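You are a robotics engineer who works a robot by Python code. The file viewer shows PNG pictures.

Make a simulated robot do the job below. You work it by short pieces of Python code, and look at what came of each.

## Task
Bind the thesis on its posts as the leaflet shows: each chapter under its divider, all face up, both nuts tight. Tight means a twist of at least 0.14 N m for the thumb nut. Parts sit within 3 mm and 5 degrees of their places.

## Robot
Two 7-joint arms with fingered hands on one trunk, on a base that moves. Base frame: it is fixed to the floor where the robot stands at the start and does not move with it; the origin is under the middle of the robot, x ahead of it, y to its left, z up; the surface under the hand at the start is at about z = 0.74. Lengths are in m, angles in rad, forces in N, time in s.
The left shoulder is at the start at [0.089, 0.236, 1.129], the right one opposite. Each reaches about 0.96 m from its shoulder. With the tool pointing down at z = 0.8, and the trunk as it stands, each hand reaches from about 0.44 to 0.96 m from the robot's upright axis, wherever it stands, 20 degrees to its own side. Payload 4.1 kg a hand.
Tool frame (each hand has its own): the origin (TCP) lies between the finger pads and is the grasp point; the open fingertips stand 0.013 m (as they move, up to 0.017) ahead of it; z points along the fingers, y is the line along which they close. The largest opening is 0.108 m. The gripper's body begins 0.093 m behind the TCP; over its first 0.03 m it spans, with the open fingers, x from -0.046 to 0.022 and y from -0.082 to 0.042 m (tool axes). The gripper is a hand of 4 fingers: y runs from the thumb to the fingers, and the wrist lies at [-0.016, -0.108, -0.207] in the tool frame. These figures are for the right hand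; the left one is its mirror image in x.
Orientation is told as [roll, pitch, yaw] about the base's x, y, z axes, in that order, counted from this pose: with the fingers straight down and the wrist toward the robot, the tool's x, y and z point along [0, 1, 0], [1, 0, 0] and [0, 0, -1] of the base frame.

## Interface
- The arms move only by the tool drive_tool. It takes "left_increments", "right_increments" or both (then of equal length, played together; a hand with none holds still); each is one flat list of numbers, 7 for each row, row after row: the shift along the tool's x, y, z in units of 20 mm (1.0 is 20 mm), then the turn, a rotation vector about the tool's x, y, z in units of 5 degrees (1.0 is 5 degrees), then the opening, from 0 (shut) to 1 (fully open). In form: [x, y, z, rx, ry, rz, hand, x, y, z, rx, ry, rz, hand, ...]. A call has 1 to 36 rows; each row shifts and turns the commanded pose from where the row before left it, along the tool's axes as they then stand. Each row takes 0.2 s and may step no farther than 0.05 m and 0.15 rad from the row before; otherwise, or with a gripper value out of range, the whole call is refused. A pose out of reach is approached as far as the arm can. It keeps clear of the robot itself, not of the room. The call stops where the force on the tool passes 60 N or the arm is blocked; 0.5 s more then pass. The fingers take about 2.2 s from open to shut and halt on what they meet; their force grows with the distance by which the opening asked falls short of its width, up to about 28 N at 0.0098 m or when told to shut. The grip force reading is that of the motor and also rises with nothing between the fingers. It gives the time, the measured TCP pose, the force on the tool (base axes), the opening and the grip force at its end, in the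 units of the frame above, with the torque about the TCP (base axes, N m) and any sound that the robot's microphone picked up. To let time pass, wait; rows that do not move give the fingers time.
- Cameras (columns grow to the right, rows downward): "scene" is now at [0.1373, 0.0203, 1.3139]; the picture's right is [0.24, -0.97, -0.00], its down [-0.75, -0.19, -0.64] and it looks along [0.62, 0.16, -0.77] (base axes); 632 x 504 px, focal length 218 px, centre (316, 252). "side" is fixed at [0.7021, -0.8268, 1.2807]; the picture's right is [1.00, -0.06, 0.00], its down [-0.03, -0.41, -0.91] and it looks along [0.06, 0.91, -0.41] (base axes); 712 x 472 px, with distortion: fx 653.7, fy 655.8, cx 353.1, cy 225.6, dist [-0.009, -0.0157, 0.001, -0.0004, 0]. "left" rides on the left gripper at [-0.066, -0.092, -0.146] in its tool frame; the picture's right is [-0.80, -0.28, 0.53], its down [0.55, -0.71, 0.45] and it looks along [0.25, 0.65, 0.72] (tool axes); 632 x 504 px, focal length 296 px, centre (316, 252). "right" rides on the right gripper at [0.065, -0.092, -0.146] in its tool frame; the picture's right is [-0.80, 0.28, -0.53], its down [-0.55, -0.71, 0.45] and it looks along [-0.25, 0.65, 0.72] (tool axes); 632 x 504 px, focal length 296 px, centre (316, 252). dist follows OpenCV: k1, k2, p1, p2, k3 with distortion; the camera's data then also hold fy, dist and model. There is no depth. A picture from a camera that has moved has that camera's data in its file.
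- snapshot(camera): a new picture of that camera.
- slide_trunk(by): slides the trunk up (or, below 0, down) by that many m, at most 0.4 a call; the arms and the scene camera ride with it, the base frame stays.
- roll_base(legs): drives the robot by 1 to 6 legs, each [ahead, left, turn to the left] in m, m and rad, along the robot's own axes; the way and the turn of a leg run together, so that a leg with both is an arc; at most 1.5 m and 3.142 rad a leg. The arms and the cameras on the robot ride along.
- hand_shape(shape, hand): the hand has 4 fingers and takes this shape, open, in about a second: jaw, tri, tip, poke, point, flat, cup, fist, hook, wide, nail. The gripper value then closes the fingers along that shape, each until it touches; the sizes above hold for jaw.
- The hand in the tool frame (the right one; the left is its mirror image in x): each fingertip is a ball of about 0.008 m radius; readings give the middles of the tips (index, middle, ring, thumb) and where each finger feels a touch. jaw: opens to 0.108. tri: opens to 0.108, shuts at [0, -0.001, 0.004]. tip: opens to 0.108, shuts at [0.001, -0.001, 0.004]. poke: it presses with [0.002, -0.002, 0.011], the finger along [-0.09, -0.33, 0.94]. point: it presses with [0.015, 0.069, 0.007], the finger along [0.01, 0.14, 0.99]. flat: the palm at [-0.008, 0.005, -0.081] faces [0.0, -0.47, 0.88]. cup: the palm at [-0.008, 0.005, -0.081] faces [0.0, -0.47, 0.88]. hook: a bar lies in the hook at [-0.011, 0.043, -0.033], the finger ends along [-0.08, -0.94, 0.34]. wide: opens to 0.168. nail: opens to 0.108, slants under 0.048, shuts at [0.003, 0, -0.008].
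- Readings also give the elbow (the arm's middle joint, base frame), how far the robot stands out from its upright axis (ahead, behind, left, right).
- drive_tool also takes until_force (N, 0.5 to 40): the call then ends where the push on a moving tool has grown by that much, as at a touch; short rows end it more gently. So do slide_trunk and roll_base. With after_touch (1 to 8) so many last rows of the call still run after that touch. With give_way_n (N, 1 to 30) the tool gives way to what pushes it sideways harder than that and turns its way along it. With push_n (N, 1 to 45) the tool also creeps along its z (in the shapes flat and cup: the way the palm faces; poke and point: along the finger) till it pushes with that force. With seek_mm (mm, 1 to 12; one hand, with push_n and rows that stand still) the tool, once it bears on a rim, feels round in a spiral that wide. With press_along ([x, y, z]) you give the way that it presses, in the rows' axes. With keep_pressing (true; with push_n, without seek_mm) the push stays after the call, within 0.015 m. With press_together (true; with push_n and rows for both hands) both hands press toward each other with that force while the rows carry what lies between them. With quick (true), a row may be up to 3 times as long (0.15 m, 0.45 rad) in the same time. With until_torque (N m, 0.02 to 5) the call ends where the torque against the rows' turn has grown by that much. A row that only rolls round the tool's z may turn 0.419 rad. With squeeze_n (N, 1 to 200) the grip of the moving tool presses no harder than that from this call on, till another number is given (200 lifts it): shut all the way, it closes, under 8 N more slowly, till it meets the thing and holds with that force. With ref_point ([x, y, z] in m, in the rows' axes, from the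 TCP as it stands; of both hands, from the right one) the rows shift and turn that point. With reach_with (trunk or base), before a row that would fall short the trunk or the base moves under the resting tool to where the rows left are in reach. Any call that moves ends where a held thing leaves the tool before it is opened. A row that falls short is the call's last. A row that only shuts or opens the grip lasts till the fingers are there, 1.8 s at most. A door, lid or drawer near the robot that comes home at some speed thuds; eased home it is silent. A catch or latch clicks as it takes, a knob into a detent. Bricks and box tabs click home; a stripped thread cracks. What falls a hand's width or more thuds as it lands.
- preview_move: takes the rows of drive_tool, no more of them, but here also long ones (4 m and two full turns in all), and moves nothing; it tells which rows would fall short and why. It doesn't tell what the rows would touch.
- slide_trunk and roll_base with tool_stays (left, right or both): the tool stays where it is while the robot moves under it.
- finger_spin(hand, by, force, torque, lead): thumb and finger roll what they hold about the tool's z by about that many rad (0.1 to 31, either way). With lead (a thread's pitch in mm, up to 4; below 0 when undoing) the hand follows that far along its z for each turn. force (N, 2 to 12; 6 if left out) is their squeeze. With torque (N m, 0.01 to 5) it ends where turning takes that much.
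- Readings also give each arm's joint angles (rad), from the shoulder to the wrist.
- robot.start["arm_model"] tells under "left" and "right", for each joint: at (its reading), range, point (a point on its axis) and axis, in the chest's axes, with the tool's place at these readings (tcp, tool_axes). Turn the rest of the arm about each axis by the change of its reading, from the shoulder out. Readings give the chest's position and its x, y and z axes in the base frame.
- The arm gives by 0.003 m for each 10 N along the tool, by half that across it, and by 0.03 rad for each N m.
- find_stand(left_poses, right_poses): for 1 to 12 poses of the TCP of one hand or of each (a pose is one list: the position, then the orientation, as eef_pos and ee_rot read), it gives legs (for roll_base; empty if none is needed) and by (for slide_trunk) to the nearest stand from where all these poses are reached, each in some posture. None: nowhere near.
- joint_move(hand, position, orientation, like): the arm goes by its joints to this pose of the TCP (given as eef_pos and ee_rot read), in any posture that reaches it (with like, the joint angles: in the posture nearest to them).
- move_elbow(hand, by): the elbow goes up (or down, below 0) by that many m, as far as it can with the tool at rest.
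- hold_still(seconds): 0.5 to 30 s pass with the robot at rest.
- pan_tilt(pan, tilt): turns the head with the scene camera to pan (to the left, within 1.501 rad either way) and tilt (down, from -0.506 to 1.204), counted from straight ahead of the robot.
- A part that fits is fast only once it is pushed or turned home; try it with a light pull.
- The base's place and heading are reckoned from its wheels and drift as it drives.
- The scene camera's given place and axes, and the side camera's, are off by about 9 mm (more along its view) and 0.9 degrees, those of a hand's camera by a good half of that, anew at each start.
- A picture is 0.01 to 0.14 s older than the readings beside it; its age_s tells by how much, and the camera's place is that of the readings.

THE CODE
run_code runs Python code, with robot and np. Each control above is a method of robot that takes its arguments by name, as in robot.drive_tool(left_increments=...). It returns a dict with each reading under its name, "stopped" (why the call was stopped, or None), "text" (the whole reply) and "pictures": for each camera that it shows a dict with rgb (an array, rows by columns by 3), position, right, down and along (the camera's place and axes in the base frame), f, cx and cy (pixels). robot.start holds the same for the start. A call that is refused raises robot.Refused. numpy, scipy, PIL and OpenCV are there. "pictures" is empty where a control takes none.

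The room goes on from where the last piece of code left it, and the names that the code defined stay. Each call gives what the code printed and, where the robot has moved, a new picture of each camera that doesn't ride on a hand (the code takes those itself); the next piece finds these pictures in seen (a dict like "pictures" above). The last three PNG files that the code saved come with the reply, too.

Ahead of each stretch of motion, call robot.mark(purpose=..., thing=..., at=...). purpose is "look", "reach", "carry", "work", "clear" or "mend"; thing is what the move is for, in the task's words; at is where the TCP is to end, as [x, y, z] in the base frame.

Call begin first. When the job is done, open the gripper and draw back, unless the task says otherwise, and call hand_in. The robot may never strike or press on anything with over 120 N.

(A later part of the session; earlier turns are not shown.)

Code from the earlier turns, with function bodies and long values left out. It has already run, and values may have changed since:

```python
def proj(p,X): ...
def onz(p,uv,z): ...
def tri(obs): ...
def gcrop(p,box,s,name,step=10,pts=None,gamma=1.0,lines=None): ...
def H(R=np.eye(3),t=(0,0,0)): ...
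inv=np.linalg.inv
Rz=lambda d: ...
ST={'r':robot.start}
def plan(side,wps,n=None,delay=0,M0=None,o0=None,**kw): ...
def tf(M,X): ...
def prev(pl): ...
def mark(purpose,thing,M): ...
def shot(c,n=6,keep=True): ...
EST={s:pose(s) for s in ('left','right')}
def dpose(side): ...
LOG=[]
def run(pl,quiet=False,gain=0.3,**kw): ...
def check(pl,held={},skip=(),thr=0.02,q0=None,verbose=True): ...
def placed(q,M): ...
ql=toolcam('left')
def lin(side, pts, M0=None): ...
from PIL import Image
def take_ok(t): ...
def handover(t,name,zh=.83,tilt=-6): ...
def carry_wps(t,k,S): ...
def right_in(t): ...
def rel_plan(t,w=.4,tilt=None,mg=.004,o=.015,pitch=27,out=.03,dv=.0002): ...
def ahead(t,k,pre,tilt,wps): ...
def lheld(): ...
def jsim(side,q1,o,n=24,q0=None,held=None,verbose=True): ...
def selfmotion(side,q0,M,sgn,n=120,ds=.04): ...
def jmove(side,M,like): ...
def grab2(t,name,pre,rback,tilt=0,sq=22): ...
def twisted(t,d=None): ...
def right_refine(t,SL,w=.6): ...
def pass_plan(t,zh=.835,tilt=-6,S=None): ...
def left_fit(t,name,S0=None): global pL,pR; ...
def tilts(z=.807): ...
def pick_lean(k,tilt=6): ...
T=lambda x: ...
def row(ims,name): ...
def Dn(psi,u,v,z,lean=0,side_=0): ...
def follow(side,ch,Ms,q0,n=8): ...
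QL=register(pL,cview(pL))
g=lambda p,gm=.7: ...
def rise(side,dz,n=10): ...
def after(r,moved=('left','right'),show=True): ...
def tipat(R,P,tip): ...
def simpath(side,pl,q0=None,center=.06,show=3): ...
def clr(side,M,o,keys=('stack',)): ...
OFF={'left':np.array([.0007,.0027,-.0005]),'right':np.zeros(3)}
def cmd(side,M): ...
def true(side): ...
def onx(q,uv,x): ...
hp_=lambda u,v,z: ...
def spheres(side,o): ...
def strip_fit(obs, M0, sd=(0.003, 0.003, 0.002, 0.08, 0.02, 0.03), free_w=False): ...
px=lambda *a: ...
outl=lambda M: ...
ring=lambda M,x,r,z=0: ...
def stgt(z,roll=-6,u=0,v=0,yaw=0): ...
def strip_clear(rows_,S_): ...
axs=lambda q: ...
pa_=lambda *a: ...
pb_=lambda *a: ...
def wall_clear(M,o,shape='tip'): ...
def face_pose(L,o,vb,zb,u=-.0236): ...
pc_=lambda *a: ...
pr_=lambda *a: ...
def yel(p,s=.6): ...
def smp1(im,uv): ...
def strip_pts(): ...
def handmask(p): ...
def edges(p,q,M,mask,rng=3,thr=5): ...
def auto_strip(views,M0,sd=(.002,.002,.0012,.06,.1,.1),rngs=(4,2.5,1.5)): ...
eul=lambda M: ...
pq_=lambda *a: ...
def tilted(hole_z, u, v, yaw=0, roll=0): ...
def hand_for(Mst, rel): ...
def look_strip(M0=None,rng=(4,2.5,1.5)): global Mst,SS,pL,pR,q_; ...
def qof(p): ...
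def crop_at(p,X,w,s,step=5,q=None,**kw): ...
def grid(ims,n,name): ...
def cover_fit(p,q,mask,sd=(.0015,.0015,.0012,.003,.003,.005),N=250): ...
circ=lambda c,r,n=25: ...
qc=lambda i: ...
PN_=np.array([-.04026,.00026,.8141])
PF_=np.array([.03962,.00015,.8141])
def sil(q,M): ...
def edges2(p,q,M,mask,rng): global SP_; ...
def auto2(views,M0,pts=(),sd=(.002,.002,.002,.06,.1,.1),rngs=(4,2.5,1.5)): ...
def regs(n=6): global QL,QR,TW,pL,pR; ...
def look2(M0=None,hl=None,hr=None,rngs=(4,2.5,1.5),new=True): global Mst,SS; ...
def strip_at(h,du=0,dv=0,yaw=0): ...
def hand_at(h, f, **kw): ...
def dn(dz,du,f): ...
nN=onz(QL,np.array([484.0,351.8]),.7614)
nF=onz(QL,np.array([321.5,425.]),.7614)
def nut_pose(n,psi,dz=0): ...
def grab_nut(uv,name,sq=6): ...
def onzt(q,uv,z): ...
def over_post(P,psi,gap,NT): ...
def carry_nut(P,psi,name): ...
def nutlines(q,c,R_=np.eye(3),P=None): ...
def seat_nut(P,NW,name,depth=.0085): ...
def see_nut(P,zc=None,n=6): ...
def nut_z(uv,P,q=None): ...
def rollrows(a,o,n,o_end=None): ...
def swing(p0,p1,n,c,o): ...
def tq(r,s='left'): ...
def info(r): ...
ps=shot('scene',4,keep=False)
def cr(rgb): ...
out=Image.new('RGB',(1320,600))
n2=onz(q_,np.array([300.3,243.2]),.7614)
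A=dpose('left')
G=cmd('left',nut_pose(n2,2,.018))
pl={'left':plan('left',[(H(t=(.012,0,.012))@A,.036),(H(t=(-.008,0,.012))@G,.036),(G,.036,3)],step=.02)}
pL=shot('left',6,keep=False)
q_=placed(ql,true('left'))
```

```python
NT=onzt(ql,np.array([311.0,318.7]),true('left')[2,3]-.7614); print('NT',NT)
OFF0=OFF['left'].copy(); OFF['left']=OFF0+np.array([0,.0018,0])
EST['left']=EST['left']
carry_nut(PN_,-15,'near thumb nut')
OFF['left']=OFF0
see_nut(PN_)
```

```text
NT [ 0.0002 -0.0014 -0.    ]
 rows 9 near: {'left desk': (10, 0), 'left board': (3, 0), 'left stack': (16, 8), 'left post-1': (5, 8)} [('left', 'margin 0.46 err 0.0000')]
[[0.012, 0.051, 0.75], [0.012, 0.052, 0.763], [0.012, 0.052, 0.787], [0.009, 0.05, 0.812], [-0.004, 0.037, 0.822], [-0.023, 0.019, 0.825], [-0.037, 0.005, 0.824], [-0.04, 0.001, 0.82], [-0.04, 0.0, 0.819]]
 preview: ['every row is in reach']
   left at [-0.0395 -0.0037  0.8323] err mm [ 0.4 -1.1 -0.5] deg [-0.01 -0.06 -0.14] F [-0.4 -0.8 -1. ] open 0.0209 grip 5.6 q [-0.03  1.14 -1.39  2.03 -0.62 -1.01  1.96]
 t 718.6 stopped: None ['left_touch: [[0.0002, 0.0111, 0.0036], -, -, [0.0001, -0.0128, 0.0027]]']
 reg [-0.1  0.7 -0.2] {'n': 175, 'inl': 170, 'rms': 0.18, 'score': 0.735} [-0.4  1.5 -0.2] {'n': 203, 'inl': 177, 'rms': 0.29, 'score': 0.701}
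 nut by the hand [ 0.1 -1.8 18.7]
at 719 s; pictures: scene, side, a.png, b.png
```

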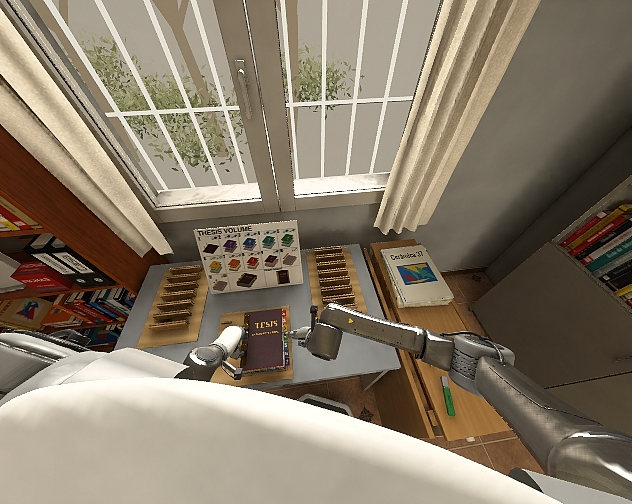

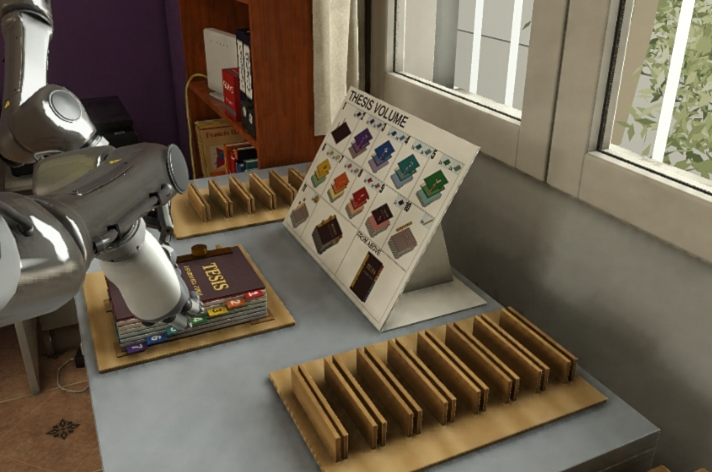

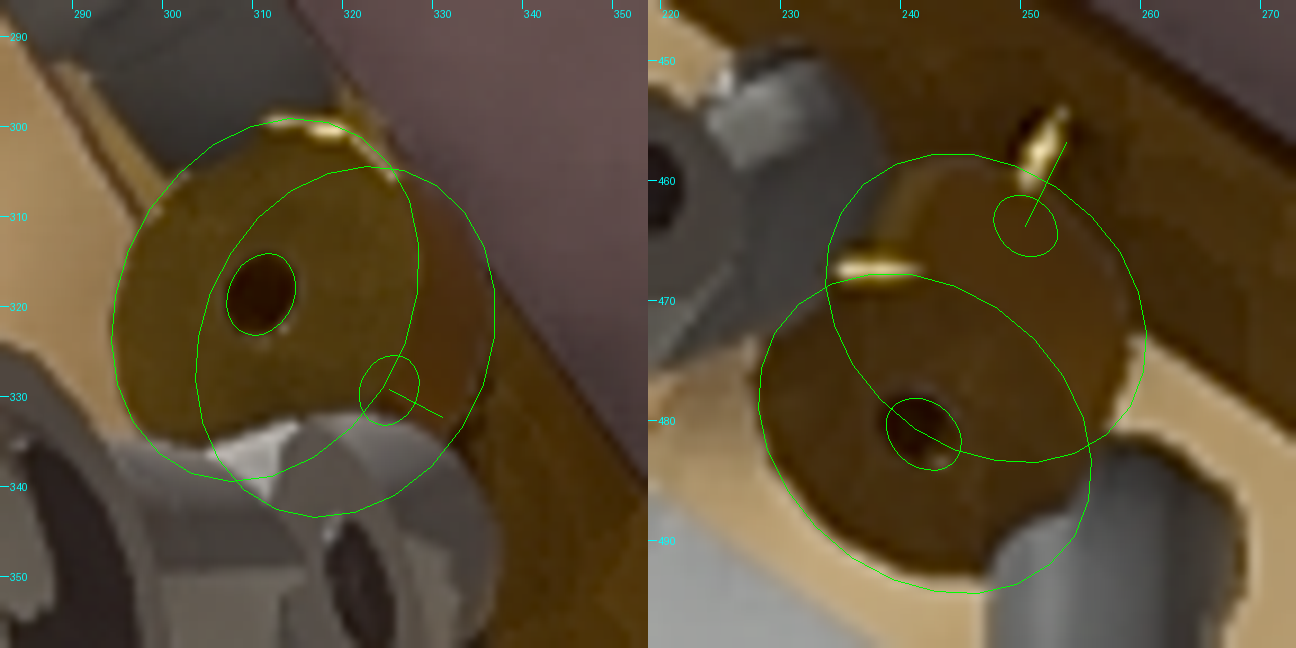

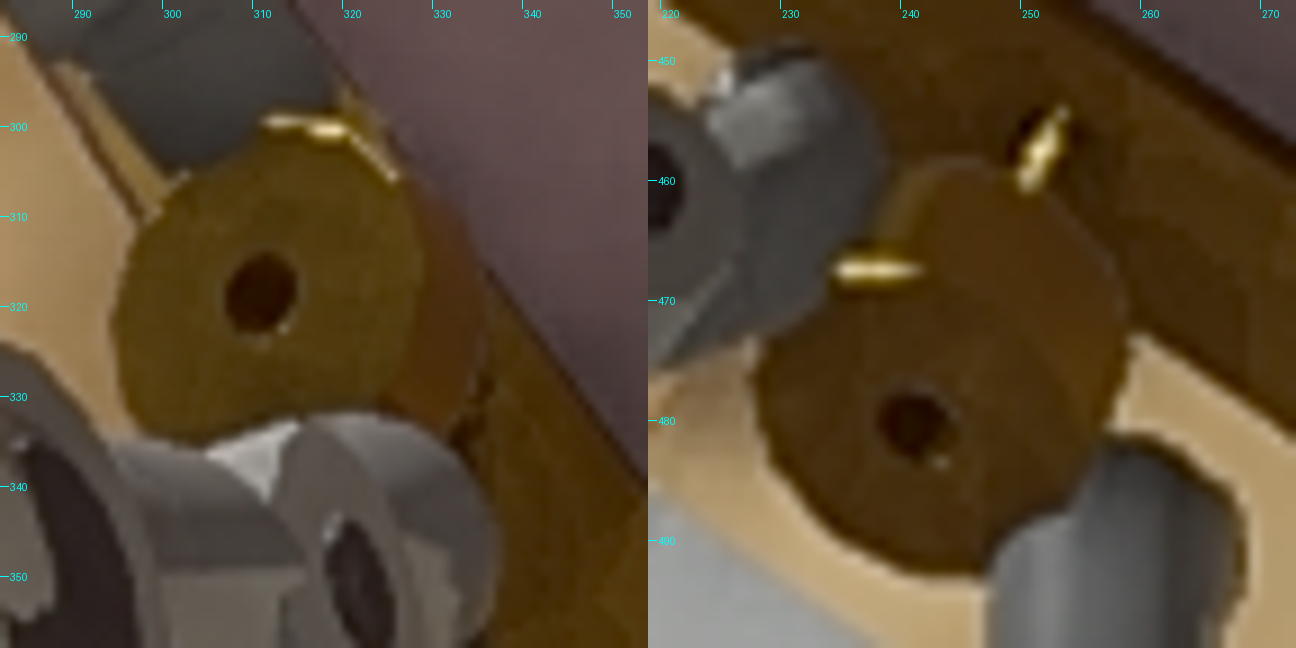

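```python
NW=tf(TW,[NT])[0]; print(tri([(QL,np.array([311.0,318.6])),(QR,np.array([241.1,480.4]))]),NW)
seat_nut(PN_,NW+[0,.0002,0],'near thumb nut')
see_nut(PN_)
```

```text
(array([-0.0394, -0.0012,  0.8322]), [array([-0.4, -0.1]), array([ 0.3, -0.2])]) [-0.0401 -0.0016  0.8328]
level [ 0.03  0.31 -0.  ] shift [-0.1363  1.6128]
   left at [-0.0403 -0.0015  0.8289] err mm [-0.5  0.2 -0.9] deg [0.13 0.28 0.06] F [-0.   1.1  0. ] open 0.0209 grip 6.3 q [-0.03  1.14 -1.39  2.02 -0.61 -1.    1.96]
 t 719.7 stopped: None ['left_touch: [[0.0003, 0.0112, 0.0033], -, -, [0.0005, -0.0132, 0.0031]]']
 reg [-0.2  0.6  0.2] {'n': 173, 'inl': 168, 'rms': 0.16, 'score': 0.75} [-0.5  1.3 -0.2] {'n': 203, 'inl': 182, 'rms': 0.27, 'score': 0.696}
 nut by the hand [-0.3 -0.2 16.2]
at 720 s; pictures: scene, side, a.png, b.png
```

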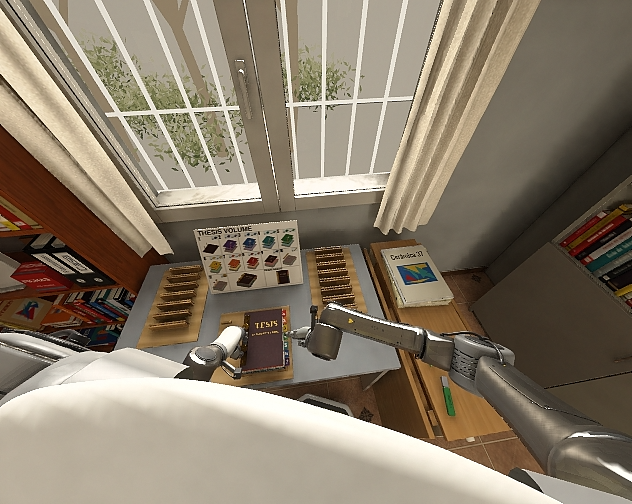

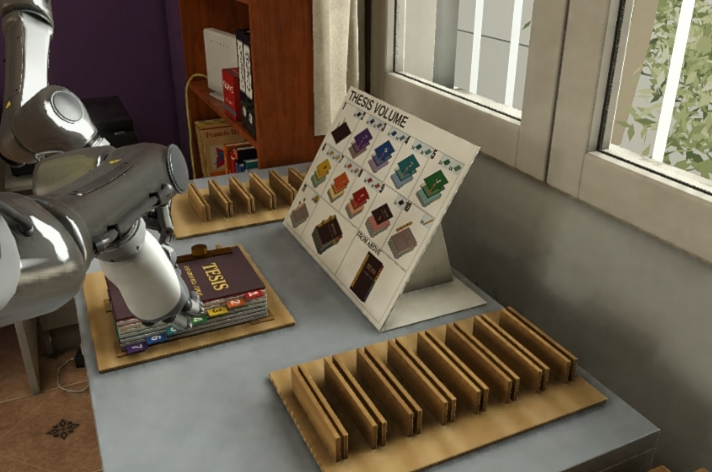

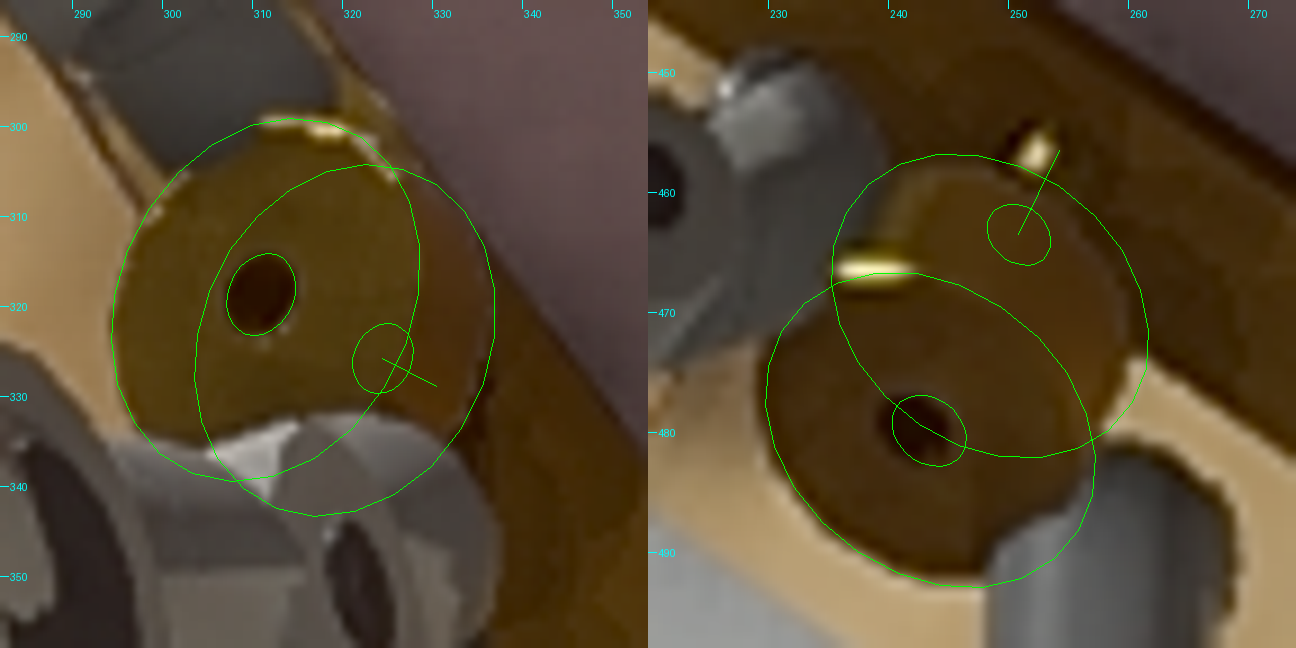

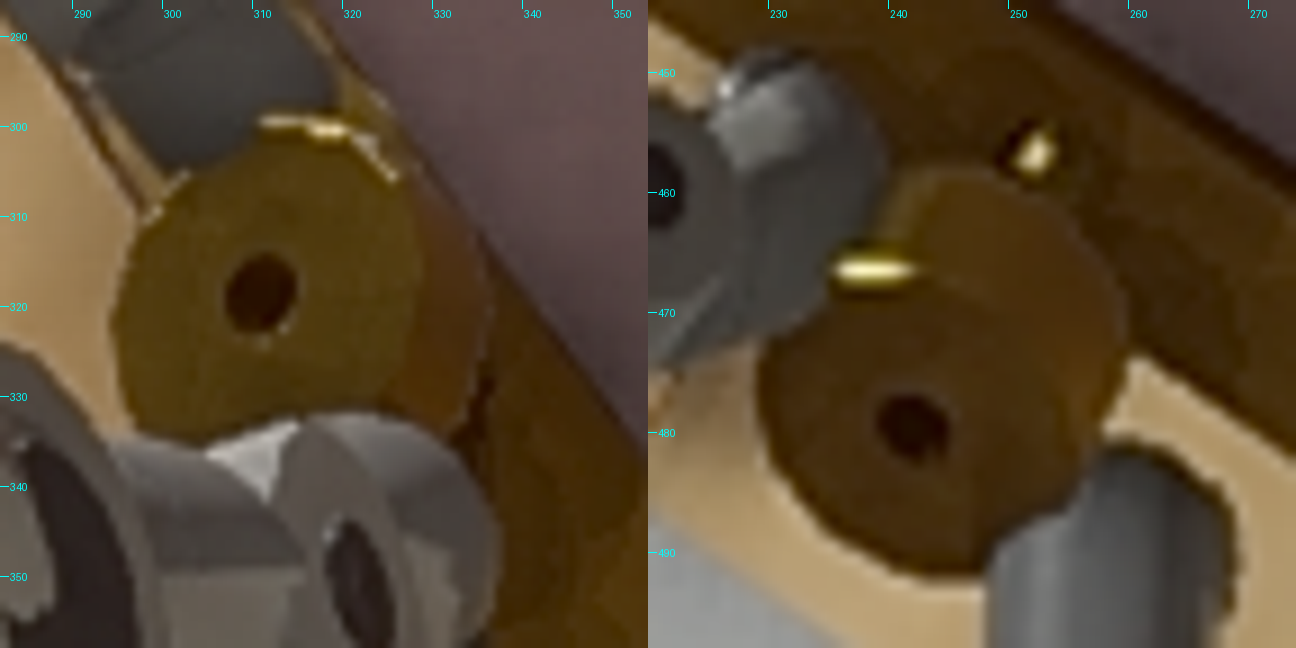

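```python
A=dpose('left'); B=H(t=(.0002,.0002,-.0012))@A; C=H(t=(0,0,-.0084))@B
mark('carry','near thumb nut',C)
r=run({'left':lin('left',[(B,0,1),(C,0,11)])},until_force=2.5); info(r)
see_nut(PN_)
```

```text
left at [-0.0405 -0.0028  0.8227] err mm [-0.8 -1.4  2.8] deg [0.2  0.17 0.04] F [-0.   1.5  1.2] open 0.0206 grip 6.2 q [-0.03  1.12 -1.38  2.   -0.62 -0.99  1.97]
 t 722.3 stopped: stopped in row 11 (left hand): the force on the tool changed by as much as was asked; the commanded pose now lies on the row's line, as far along as the tool got ['left_touch: [[-0.0005, 0.01, 0.0033], -, -, [0.0011, -0.0134, 0.0028]]', "stopped in row 11 (left hand): the force on the tool changed by as much as was asked; the commanded pose now lies on the row's line, as far along as the tool got"]
   tq [-0.026 -0.011  0.   ] F [-0.   1.5  1.2] psi -15.0 tips [-0.0001, 0.0154, 0.0038] [0.0008, -0.0189, 0.0031] [[-0.0005, 0.01, 0.0033], None, None, [0.0011, -0.0134, 0.0028]]
 reg [-0.2  1.8 -0.1] {'n': 173, 'inl': 170, 'rms': 0.17, 'score': 0.737} [-0.4  1.2 -0.1] {'n': 199, 'inl': 178, 'rms': 0.29, 'score': 0.681}
 nut by the hand [-0.8 -0.2  9.1]
at 722 s; pictures: scene, side, a.png, b.png
```

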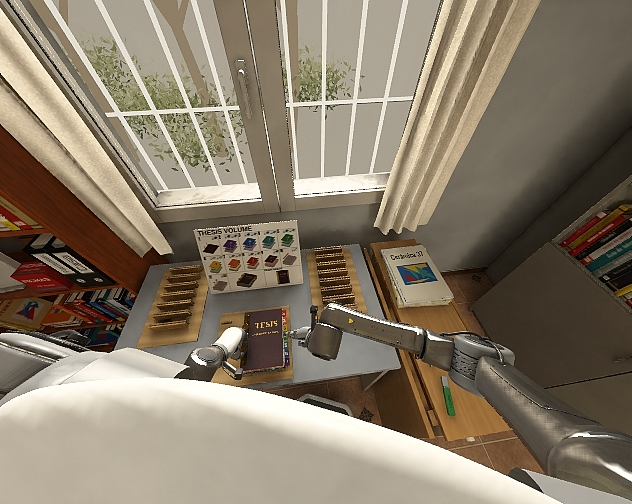

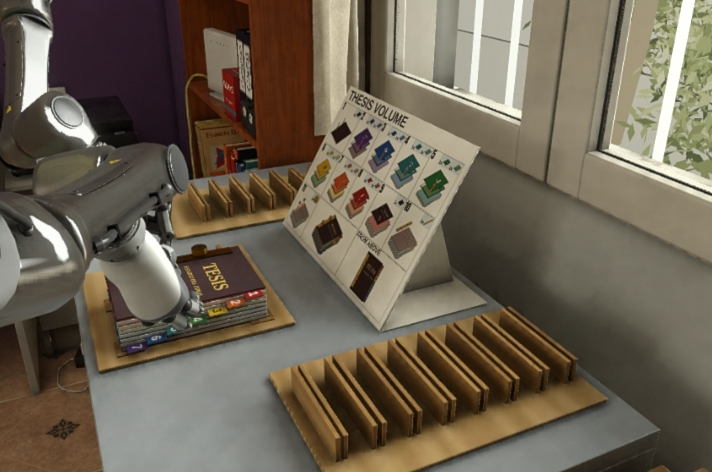

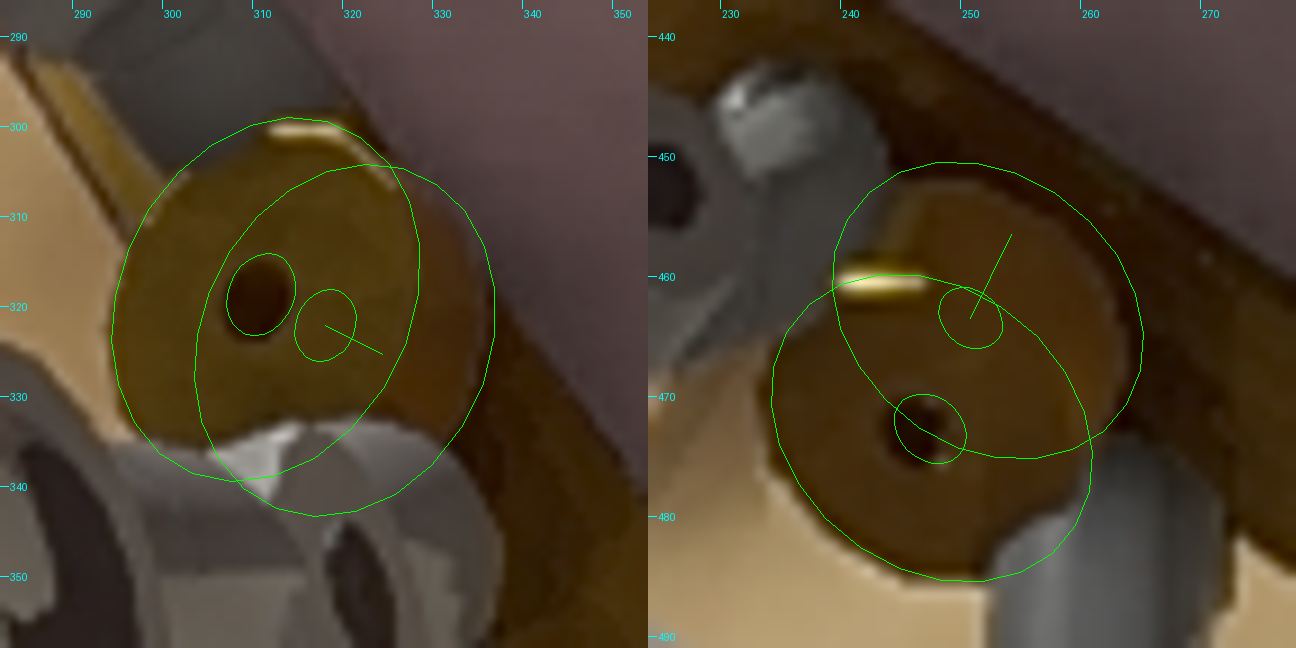

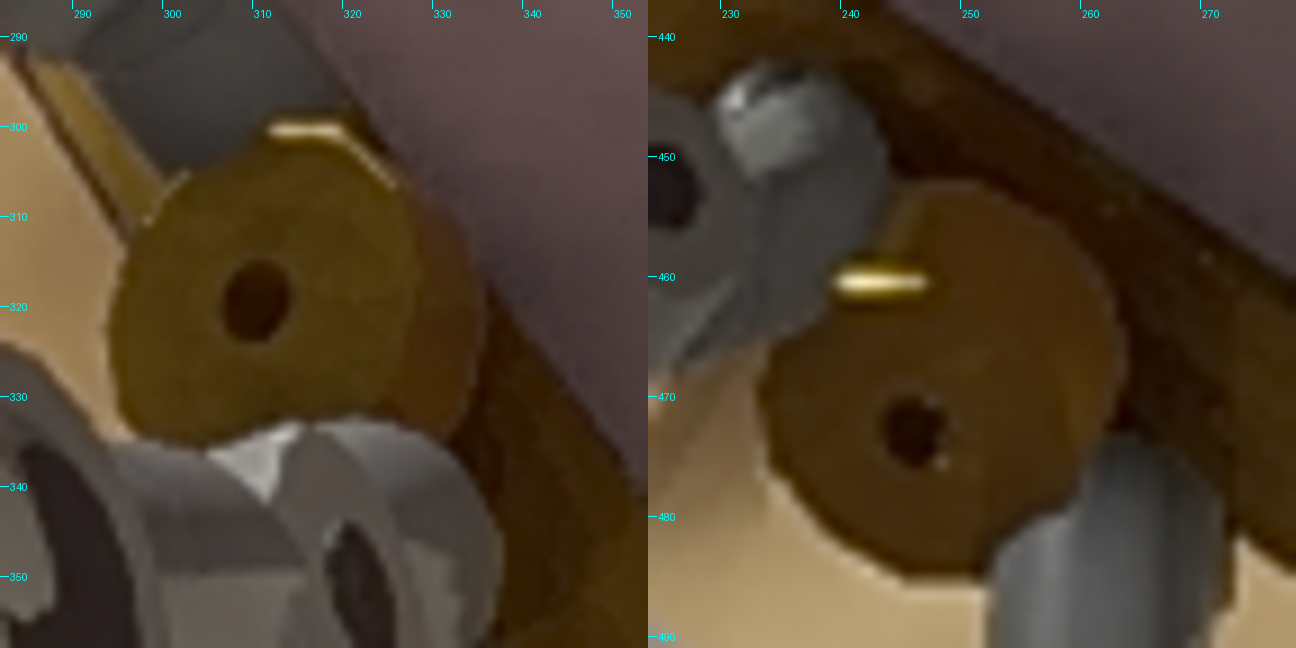

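```python
AO=np.array([0,-.0011,0])
def about(M,deg,dz=0,off=AO):  # clockwise from above by deg about the tool point off, sinking dz
    return M@H(t=off)@H(Rz(deg),(0,0,dz))@H(t=-off)
print(Rz(90).round(2))
def fwd(A,deg=195,dz=.00055,n=25):
    w=np.ones(n); w[0]=w[-1]=.5; w=np.cumsum(w)/w.sum(); return [(about(A,deg*f,dz*f),0) for f in w]
def back(B,deg=195,o=.036,n=12):
    S=about(B,-deg); C0=about(B,-8)@H(t=AO); w=np.ones(n); w[0]=w[-1]=.75; w=np.cumsum(w)/w.sum()
    return [(B,.032),(C0,o)]+[(C0@H(Rz(-(deg-16)*f)),o) for f in w]+[(S,.029),(S,0)]
A=dpose('left'); F1=fwd(A); B1=back(F1[-1][0])
for p in (F1[-1],B1[-1]): print(np.degrees(np.arctan2(p[0][1,1],p[0][0,1])),p[0][:3,3])
check({'left':F1},thr=.03); prev({'left':F1})
```

```text
[[ 0. -1.  0.]
 [ 1.  0.  0.]
 [ 0.  0.  1.]]
149.96993407029376 [-0.0426 -0.002   0.8222]
-15.029301586271307 [-0.0405 -0.0028  0.8222]
 rows 25 near: {'left stack': (5, 24), 'left post-1': (-6, 11)} [('left', 'margin 0.53 err 0.0000')]
 preview: ['every row is in reach']
at 722 s; pictures: scene, side
```

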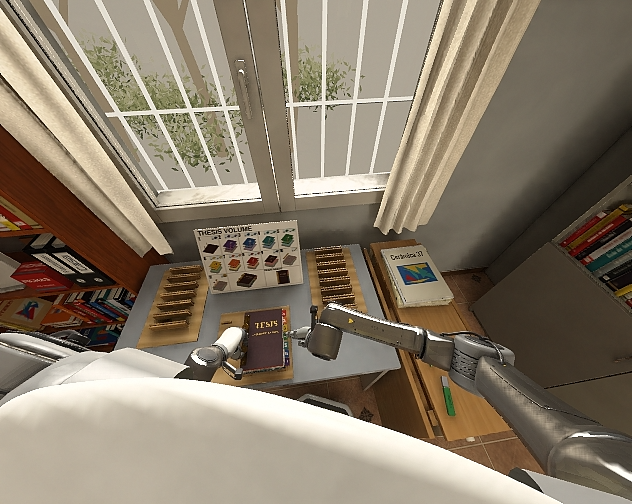

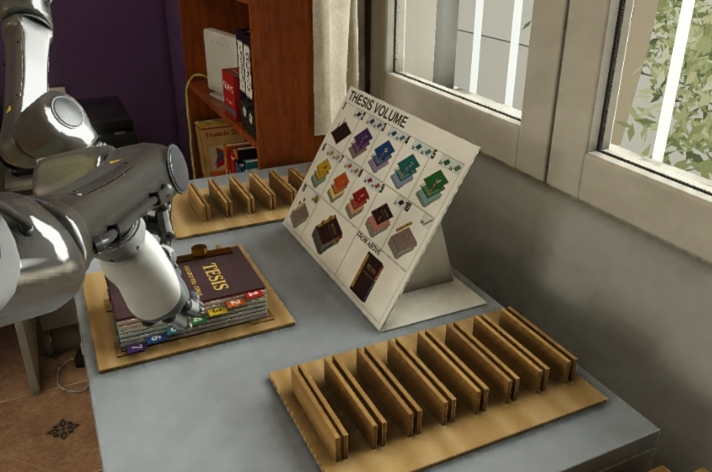

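```python
mark('work','near thumb nut',H(t=(0,0,-.003))@A)
r=run({'left':F1},gain=0,squeeze_n=8,until_torque=.11); info(r)
if not r['stopped']:
    r=run({'left':back(F1[-1][0])},gain=0); info(r)
see_nut(PN_,zc=.8230)
```

```text
left at [-0.0425 -0.      0.8227] err mm [0.1 2.  0.5] deg [ 0.08 -0.06  0.24] F [-0.5  1.6 -0.3] open 0.0184 grip 8.0 q [ 0.58  0.96 -1.44  1.59 -1.75  1.38  0.61]
 t 727.8 stopped: None ['left_touch: [[-0.0008, 0.0101, 0.0041], -, -, [0.0009, -0.0124, 0.0037]]']
   tq [-0.013  0.048  0.04 ] F [-0.5  1.6 -0.3] psi 150.2 tips [-0.0008, 0.0159, 0.0041] [0.0008, -0.0189, 0.0031] [[-0.0008, 0.0101, 0.0041], None, None, [0.0009, -0.0124, 0.0037]]
   left at [-0.0408 -0.0005  0.8206] err mm [-0.3  2.3 -1.6] deg [-0.01 -0.06  0.11] F [ 0.2 -0.2 -0.9] open 0.0221 grip 8.5 q [-0.03  1.12 -1.39  1.99 -0.62 -0.99  1.97]
 t 733.5 stopped: None ['left_touch: [[-0.0006, 0.0111, 0.0035], -, -, [-0.001, -0.0131, 0.0021]]']
   tq [ 0.03   0.021 -0.03 ] F [ 0.2 -0.2 -0.9] psi -14.9 tips [-0.0008, 0.0159, 0.0041] [0.0015, -0.0189, 0.0017] [[-0.0006, 0.0111, 0.0035], None, None, [-0.001, -0.0131, 0.0021]]
 reg [-0.6  2.8 -0.5] {'n': 172, 'inl': 170, 'rms': 0.17, 'score': 0.728} [-0.8  1.  -0.4] {'n': 198, 'inl': 176, 'rms': 0.3, 'score': 0.686}
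 nut by the hand [0.  0.  8.9]
at 734 s; pictures: scene, side, a.png, b.png
```

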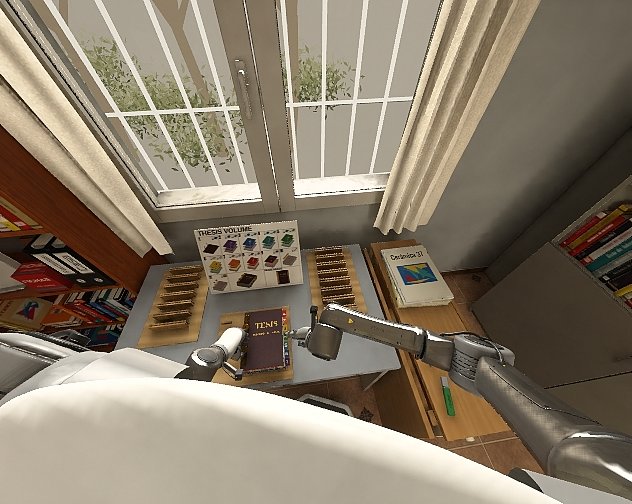

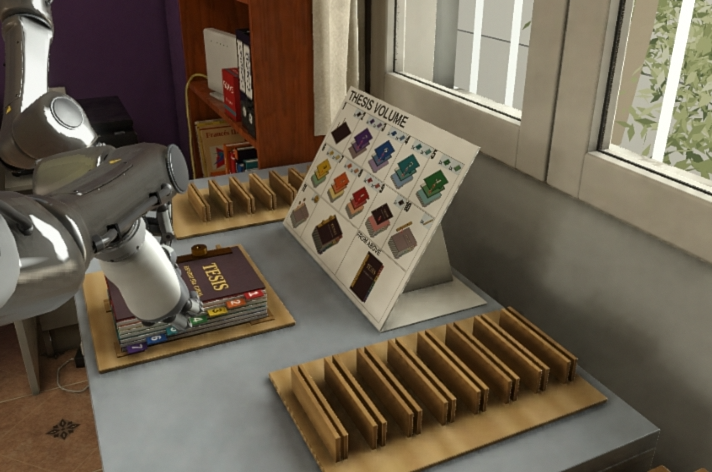

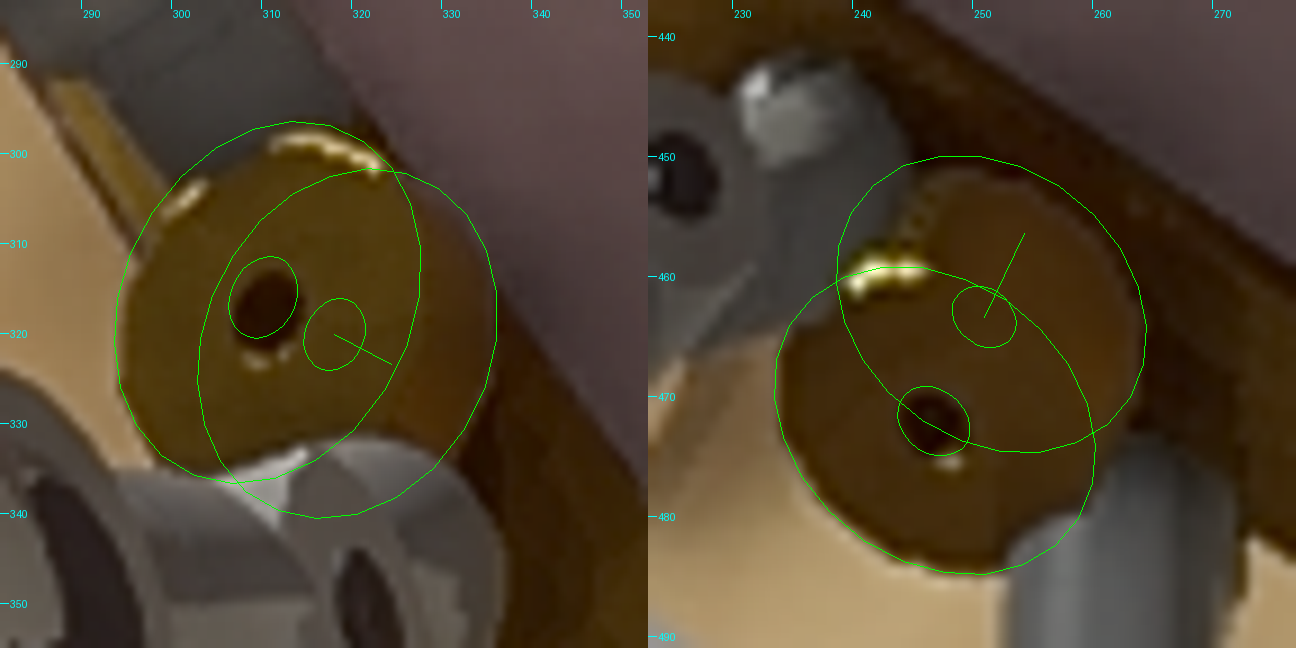

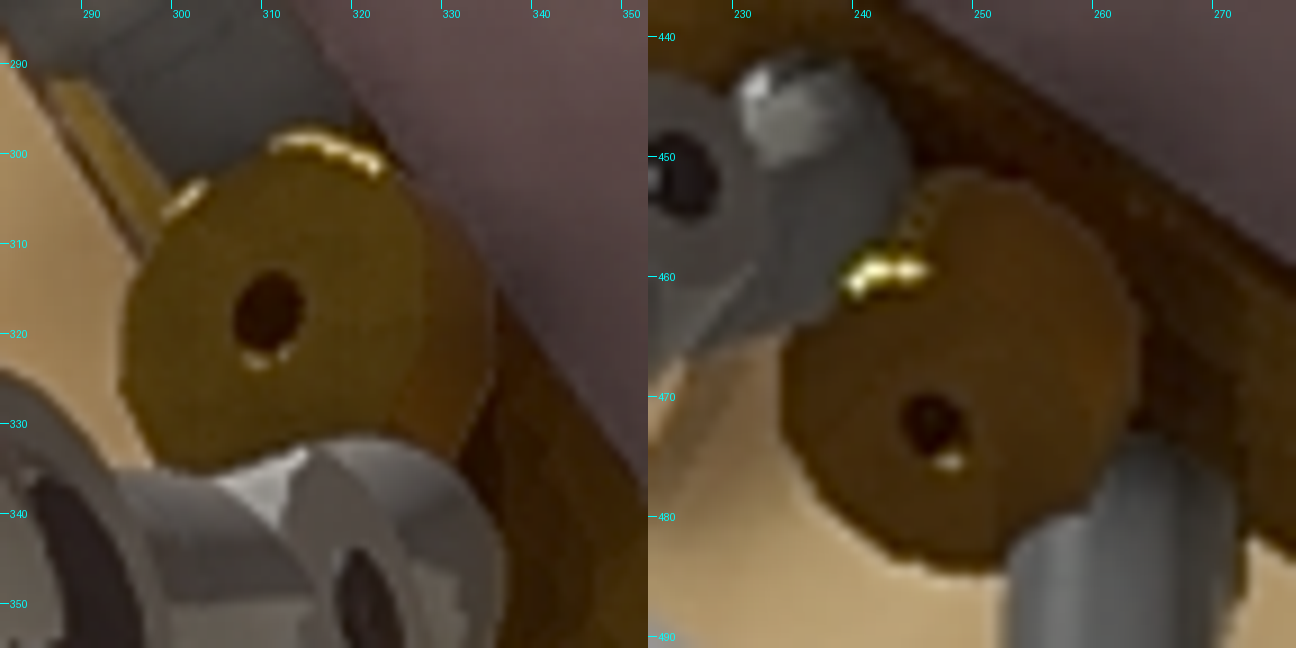

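```python
for k in range(5):
    A=dpose('left'); F1=fwd(A,dz=.0005 if A[2,3]>.8203 else 0)
    r=run({'left':F1},gain=0,until_torque=.11); info(r)
    if r['stopped'] or np.linalg.norm(r['left_wrist_force'])>6: break
    r=run({'left':back(F1[-1][0])},gain=0); info(r)
    if r['stopped'] or np.linalg.norm(r['left_wrist_force'])>6: break
see_nut(PN_,zc=.8205)
```

```text
left at [-0.042   0.0003  0.8223] err mm [0.5 2.2 0.6] deg [-0.2  -0.43  0.41] F [ 2.7  1.  -0.1] open 0.0216 grip 8.9 q [ 0.56  0.97 -1.42  1.6  -1.76  1.38  0.61]
 t 739.0 stopped: None ['left_touch: [[-0.0004, 0.0109, 0.0042], -, -, [-0.0004, -0.0131, 0.0024]]']
   tq [0.02  0.024 0.02 ] F [ 2.7  1.  -0.1] psi 150.4 tips [0.0001, 0.0144, 0.0041] [0.0007, -0.0184, 0.0032] [[-0.0004, 0.0109, 0.0042], None, None, [-0.0004, -0.0131, 0.0024]]
   left at [-0.0418 -0.0017  0.8228] err mm [-1.3  1.1  1.1] deg [ 0.08 -0.14  0.4 ] F [ 1.2  0.5 -0.4] open 0.0223 grip 5.9 q [-0.    1.13 -1.43  2.   -0.62 -1.01  2.  ]
 t 744.8 stopped: None ['left_touch: [[0.0016, 0.0123, 0.0038], -, -, [-0.0009, -0.0123, 0.0035]]']
   tq [ 0.03  -0.033 -0.03 ] F [ 1.2  0.5 -0.4] psi -14.6 tips [-0.0002, 0.0165, 0.0042] [0.0007, -0.0184, 0.0032] [[0.0016, 0.0123, 0.0038], None, None, [-0.0009, -0.0123, 0.0035]]
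   left at [-0.0429 -0.0009  0.823 ] err mm [-0.3  1.1  1.8] deg [-0.21 -0.09  0.07] F [ 4.8  0.6 -0.2] open 0.0225 grip 8.1 q [ 0.54  0.96 -1.38  1.6  -1.78  1.41  0.61]
 t 750.3 stopped: None ['left_touch: [[0.0008, 0.0097, 0.0031], -, -, [0.0004, -0.0131, 0.0027]]']
   tq [ 0.008 -0.035  0.   ] F [ 4.8  0.6 -0.2] psi 150.0 tips [-0.0014, 0.014, 0.0033] [0.0007, -0.0184, 0.0032] [[0.0008, 0.0097, 0.0031], None, None, [0.0004, -0.0131, 0.0027]]
   left at [-0.0418 -0.      0.8209] err mm [-1.3  2.8 -0.3] deg [ 0.04 -0.31  0.29] F [ 2.5 -1.6  0.6] open 0.0215 grip 6.7 q [ 0.06  1.14 -1.51  2.   -0.63 -1.03  2.05]
 t 757.2 stopped: None ['left_touch: [[0.0014, 0.0132, 0.0039], -, -, [-0.0003, -0.0118, 0.0028]]']
   tq [-0.052  0.031 -0.06 ] F [ 2.5 -1.6  0.6] psi -14.7 tips [-0.0012, 0.0178, 0.004] [0.0005, -0.0182, 0.0016] [[0.0014, 0.0132, 0.0039], None, None, [-0.0003, -0.0118, 0.0028]]
   left at [-0.0432  0.0006  0.8222] err mm [-0.6  2.6  1.5] deg [-0.12  0.06  0.3 ] F [ 5.7  1.1 -0.6] open 0.0206 grip 8.3 q [ 0.53  0.97 -1.36  1.6  -1.78  1.42  0.61]
 t 762.7 stopped: None ['left_touch: [[0.0004, 0.0108, 0.0045], -, -, [0.0006, -0.0133, 0.0032]]']
   tq [0.013 0.006 0.02 ] F [ 5.7  1.1 -0.6] psi 150.3 tips [0.0006, 0.0151, 0.0039] [0.0017, -0.0195, 0.0034] [[0.0004, 0.0108, 0.0045], None, None, [0.0006, -0.0133, 0.0032]]
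   left at [-0.0418 -0.0016  0.8225] err mm [-1.2  1.2  1.8] deg [-0.1  -0.39  0.23] F [1.  1.2 0.4] open 0.0199 grip 8.4 q [ 0.03  1.14 -1.47  2.   -0.63 -1.02  2.03]
 t 769.3 stopped: None ['left_touch: [[0.001, 0.0127, 0.0036], -, -, [-0.0012, -0.0108, 0.0028]]']
   tq [-0.03  -0.021 -0.03 ] F [1.  1.2 0.4] psi -14.8 tips [-0.0007, 0.0186, 0.0036] [0.0002, -0.0171, 0.0029] [[0.001, 0.0127, 0.0036], None, None, [-0.0012, -0.0108, 0.0028]]
   left at [-0.0426 -0.0008  0.8228] err mm [0.  1.1 2.6] deg [ 0.03 -0.49  0.35] F [ 4.   0.  -0.2] open 0.019 grip 8.3 q [ 0.55  0.97 -1.39  1.61 -1.78  1.4   0.62]
 t 774.8 stopped: None ['left_touch: [[-0.0015, 0.0102, 0.0038], -, -, [0.0015, -0.0127, 0.0023]]']
   tq [ 0.01  -0.058  0.03 ] F [ 4.   0.  -0.2] psi 150.3 tips [-0.0017, 0.0151, 0.0041] [0.0013, -0.0192, 0.0031] [[-0.0015, 0.0102, 0.0038], None, None, [0.0015, -0.0127, 0.0023]]
   left at [-0.0445 -0.0011  0.8223] err mm [-3.9  1.7  2.1] deg [-0.14 -0.08  0.57] F [-2.   0.2  0.4] open 0.0211 grip 2.8 q [ 0.06  1.14 -1.52  2.   -0.62 -1.04  2.05]
 t 780.9 stopped: None ['left_touch: [-, -, -, [-0.0002, -0.0105, 0.0036]]']
   tq [ 0.007  0.019 -0.01 ] F [-2.   0.2  0.4] psi -14.5 tips [0.0001, 0.0226, 0.0049] [0.0001, -0.0163, 0.0044] [None, None, None, [-0.0002, -0.0105, 0.0036]]
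   left at [-0.0419  0.0002  0.8217] err mm [0.6 2.2 1.5] deg [-0.4  -0.31  0.87] F [8.  1.7 0.7] open 0.0197 grip 8.1 q [ 0.55  0.97 -1.41  1.6  -1.76  1.38  0.62]
 t 786.5 stopped: None ['left_touch: [[0.0005, 0.0099, 0.0044], -, -, [0.0013, -0.0127, 0.0021]]']
   tq [0.   0.   0.02] F [8.  1.7 0.7] psi 150.8 tips [0.0001, 0.0158, 0.0033] [0.0013, -0.0189, 0.003] [[0.0005, 0.0099, 0.0044], None, None, [0.0013, -0.0127, 0.0021]]
 reg [0.8 3.2 2.7] {'n': 81, 'inl': 70, 'rms': 0.31, 'score': 0.593} [-0.8  0.1 -0.2] {'n': 199, 'inl': 179, 'rms': 0.27, 'score': 0.686}
 nut by the hand [0.  0.  6.4]
at 786 s; pictures: scene, side, a.png, b.png
```

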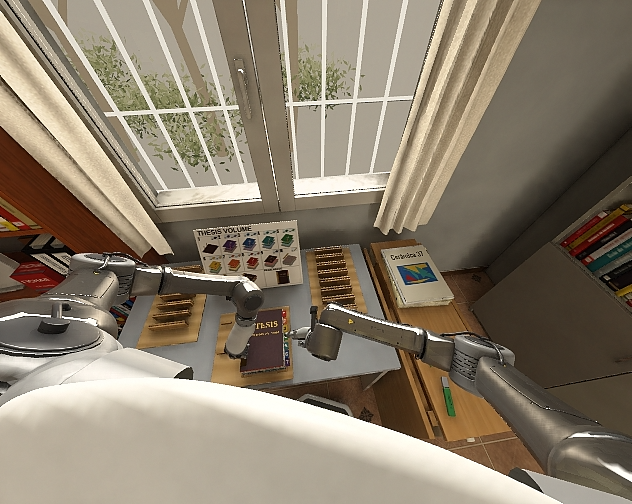

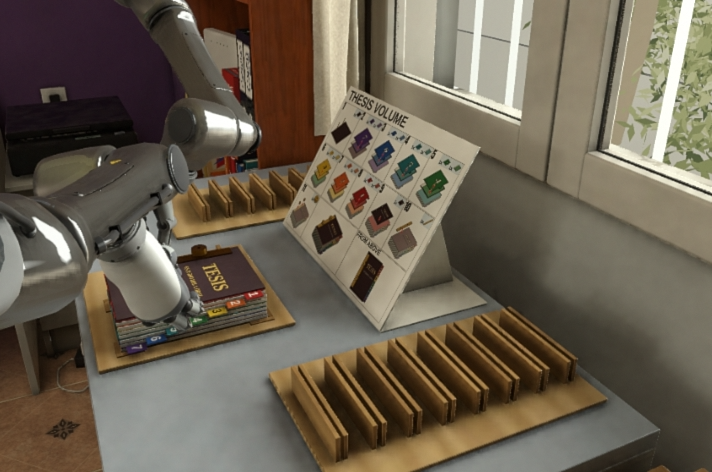

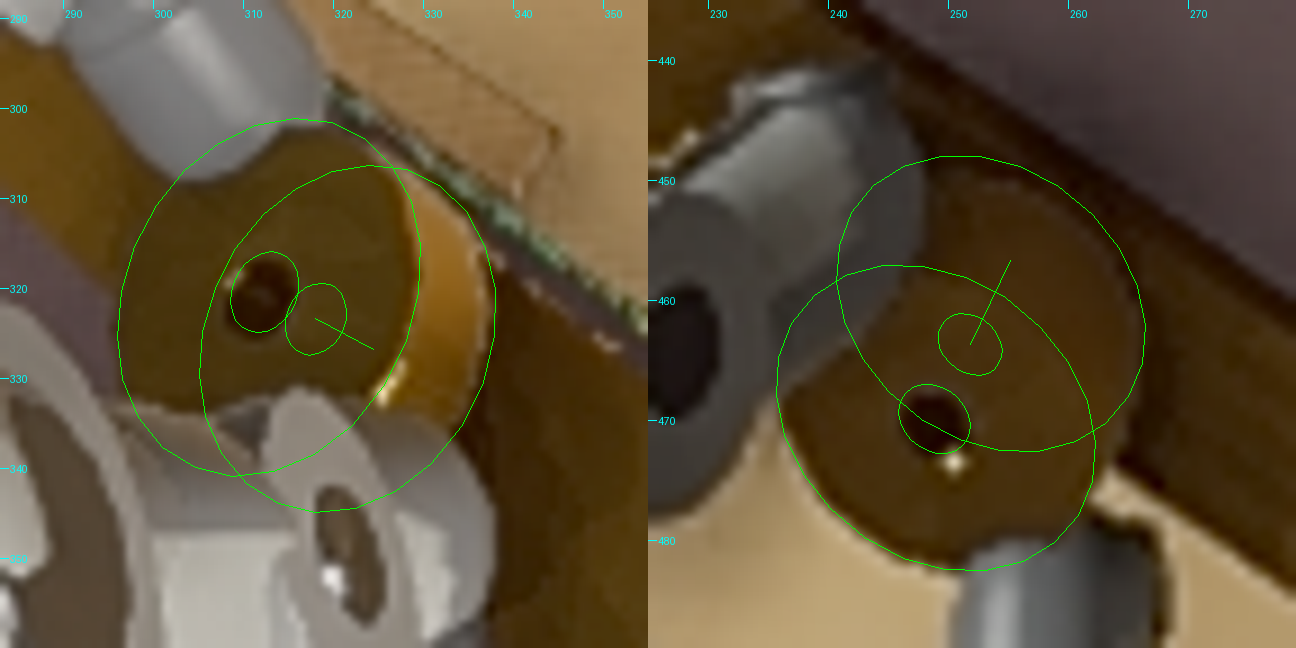

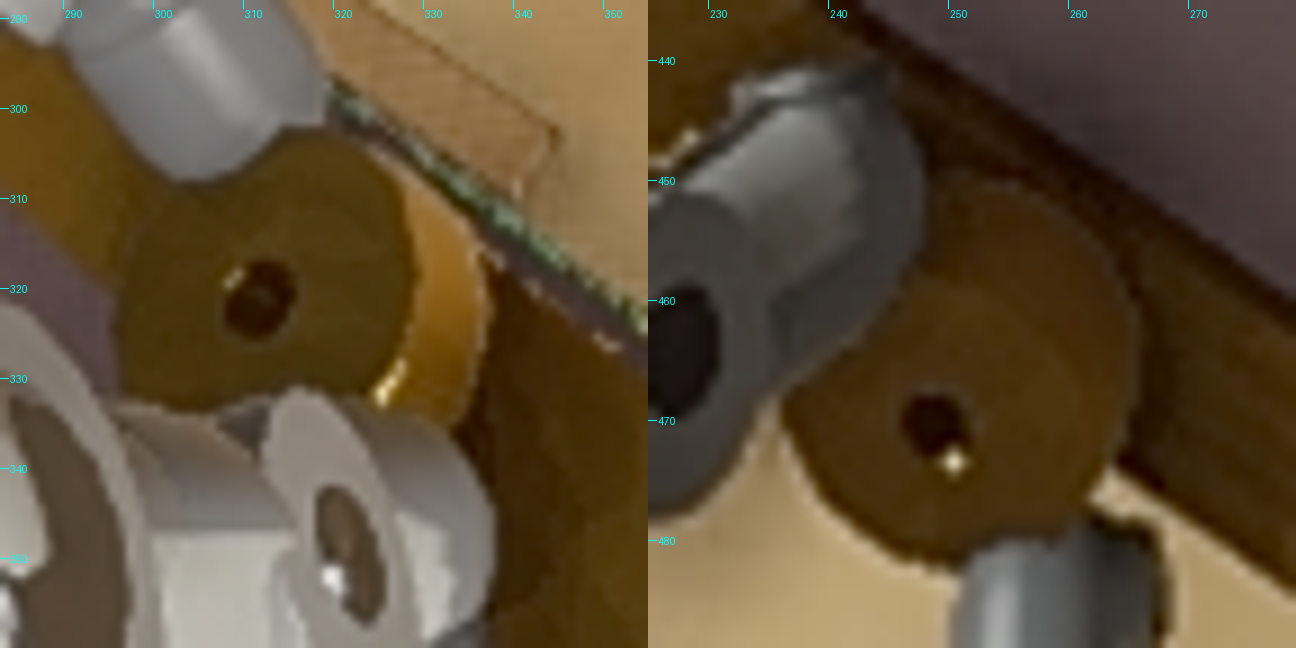

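```python
B=dpose('left'); corr=H(t=(.0035,0,-.0014))
bk=back(B)[:-2]; S=about(B,-195)
pl={'left':[bk[0]]+[(corr@M,o) for M,o in bk[1:]]+[(corr@S,.032)]}
mark('work','near thumb nut',pl['left'][-1][0])
r=run(pl,gain=1.0); info(r)
see_nut(PN_,zc=.8205); print('nut in tool frame',tf(inv(TW),[np.r_[PN_[:2],.8205]])[0]*1000)
```

```text
left at [-0.0409  0.      0.8199] err mm [-3.9  2.8  1.1] deg [-0.02 -0.29  0.86] F [ 0.3 -0.3  0.3] open 0.0313 grip 0.1 q [ 0.02  1.13 -1.45  1.99 -0.62 -1.02  2.02]
 t 792.1 stopped: None []
   tq [0.011 0.028 0.02 ] F [ 0.3 -0.3  0.3] psi -14.2 tips [0.0005, 0.0242, 0.0051] [0.001, -0.0231, 0.0035] None
 reg [0.7 1.7 0.7] {'n': 175, 'inl': 170, 'rms': 0.16, 'score': 0.739} [-1.6  0.2 -0. ] {'n': 198, 'inl': 179, 'rms': 0.28, 'score': 0.667}
 nut by the hand [0.  0.  6.4]
nut in tool frame [-2.1412 -0.5128  0.5716]
at 792 s; pictures: scene, side, a.png, b.png
```

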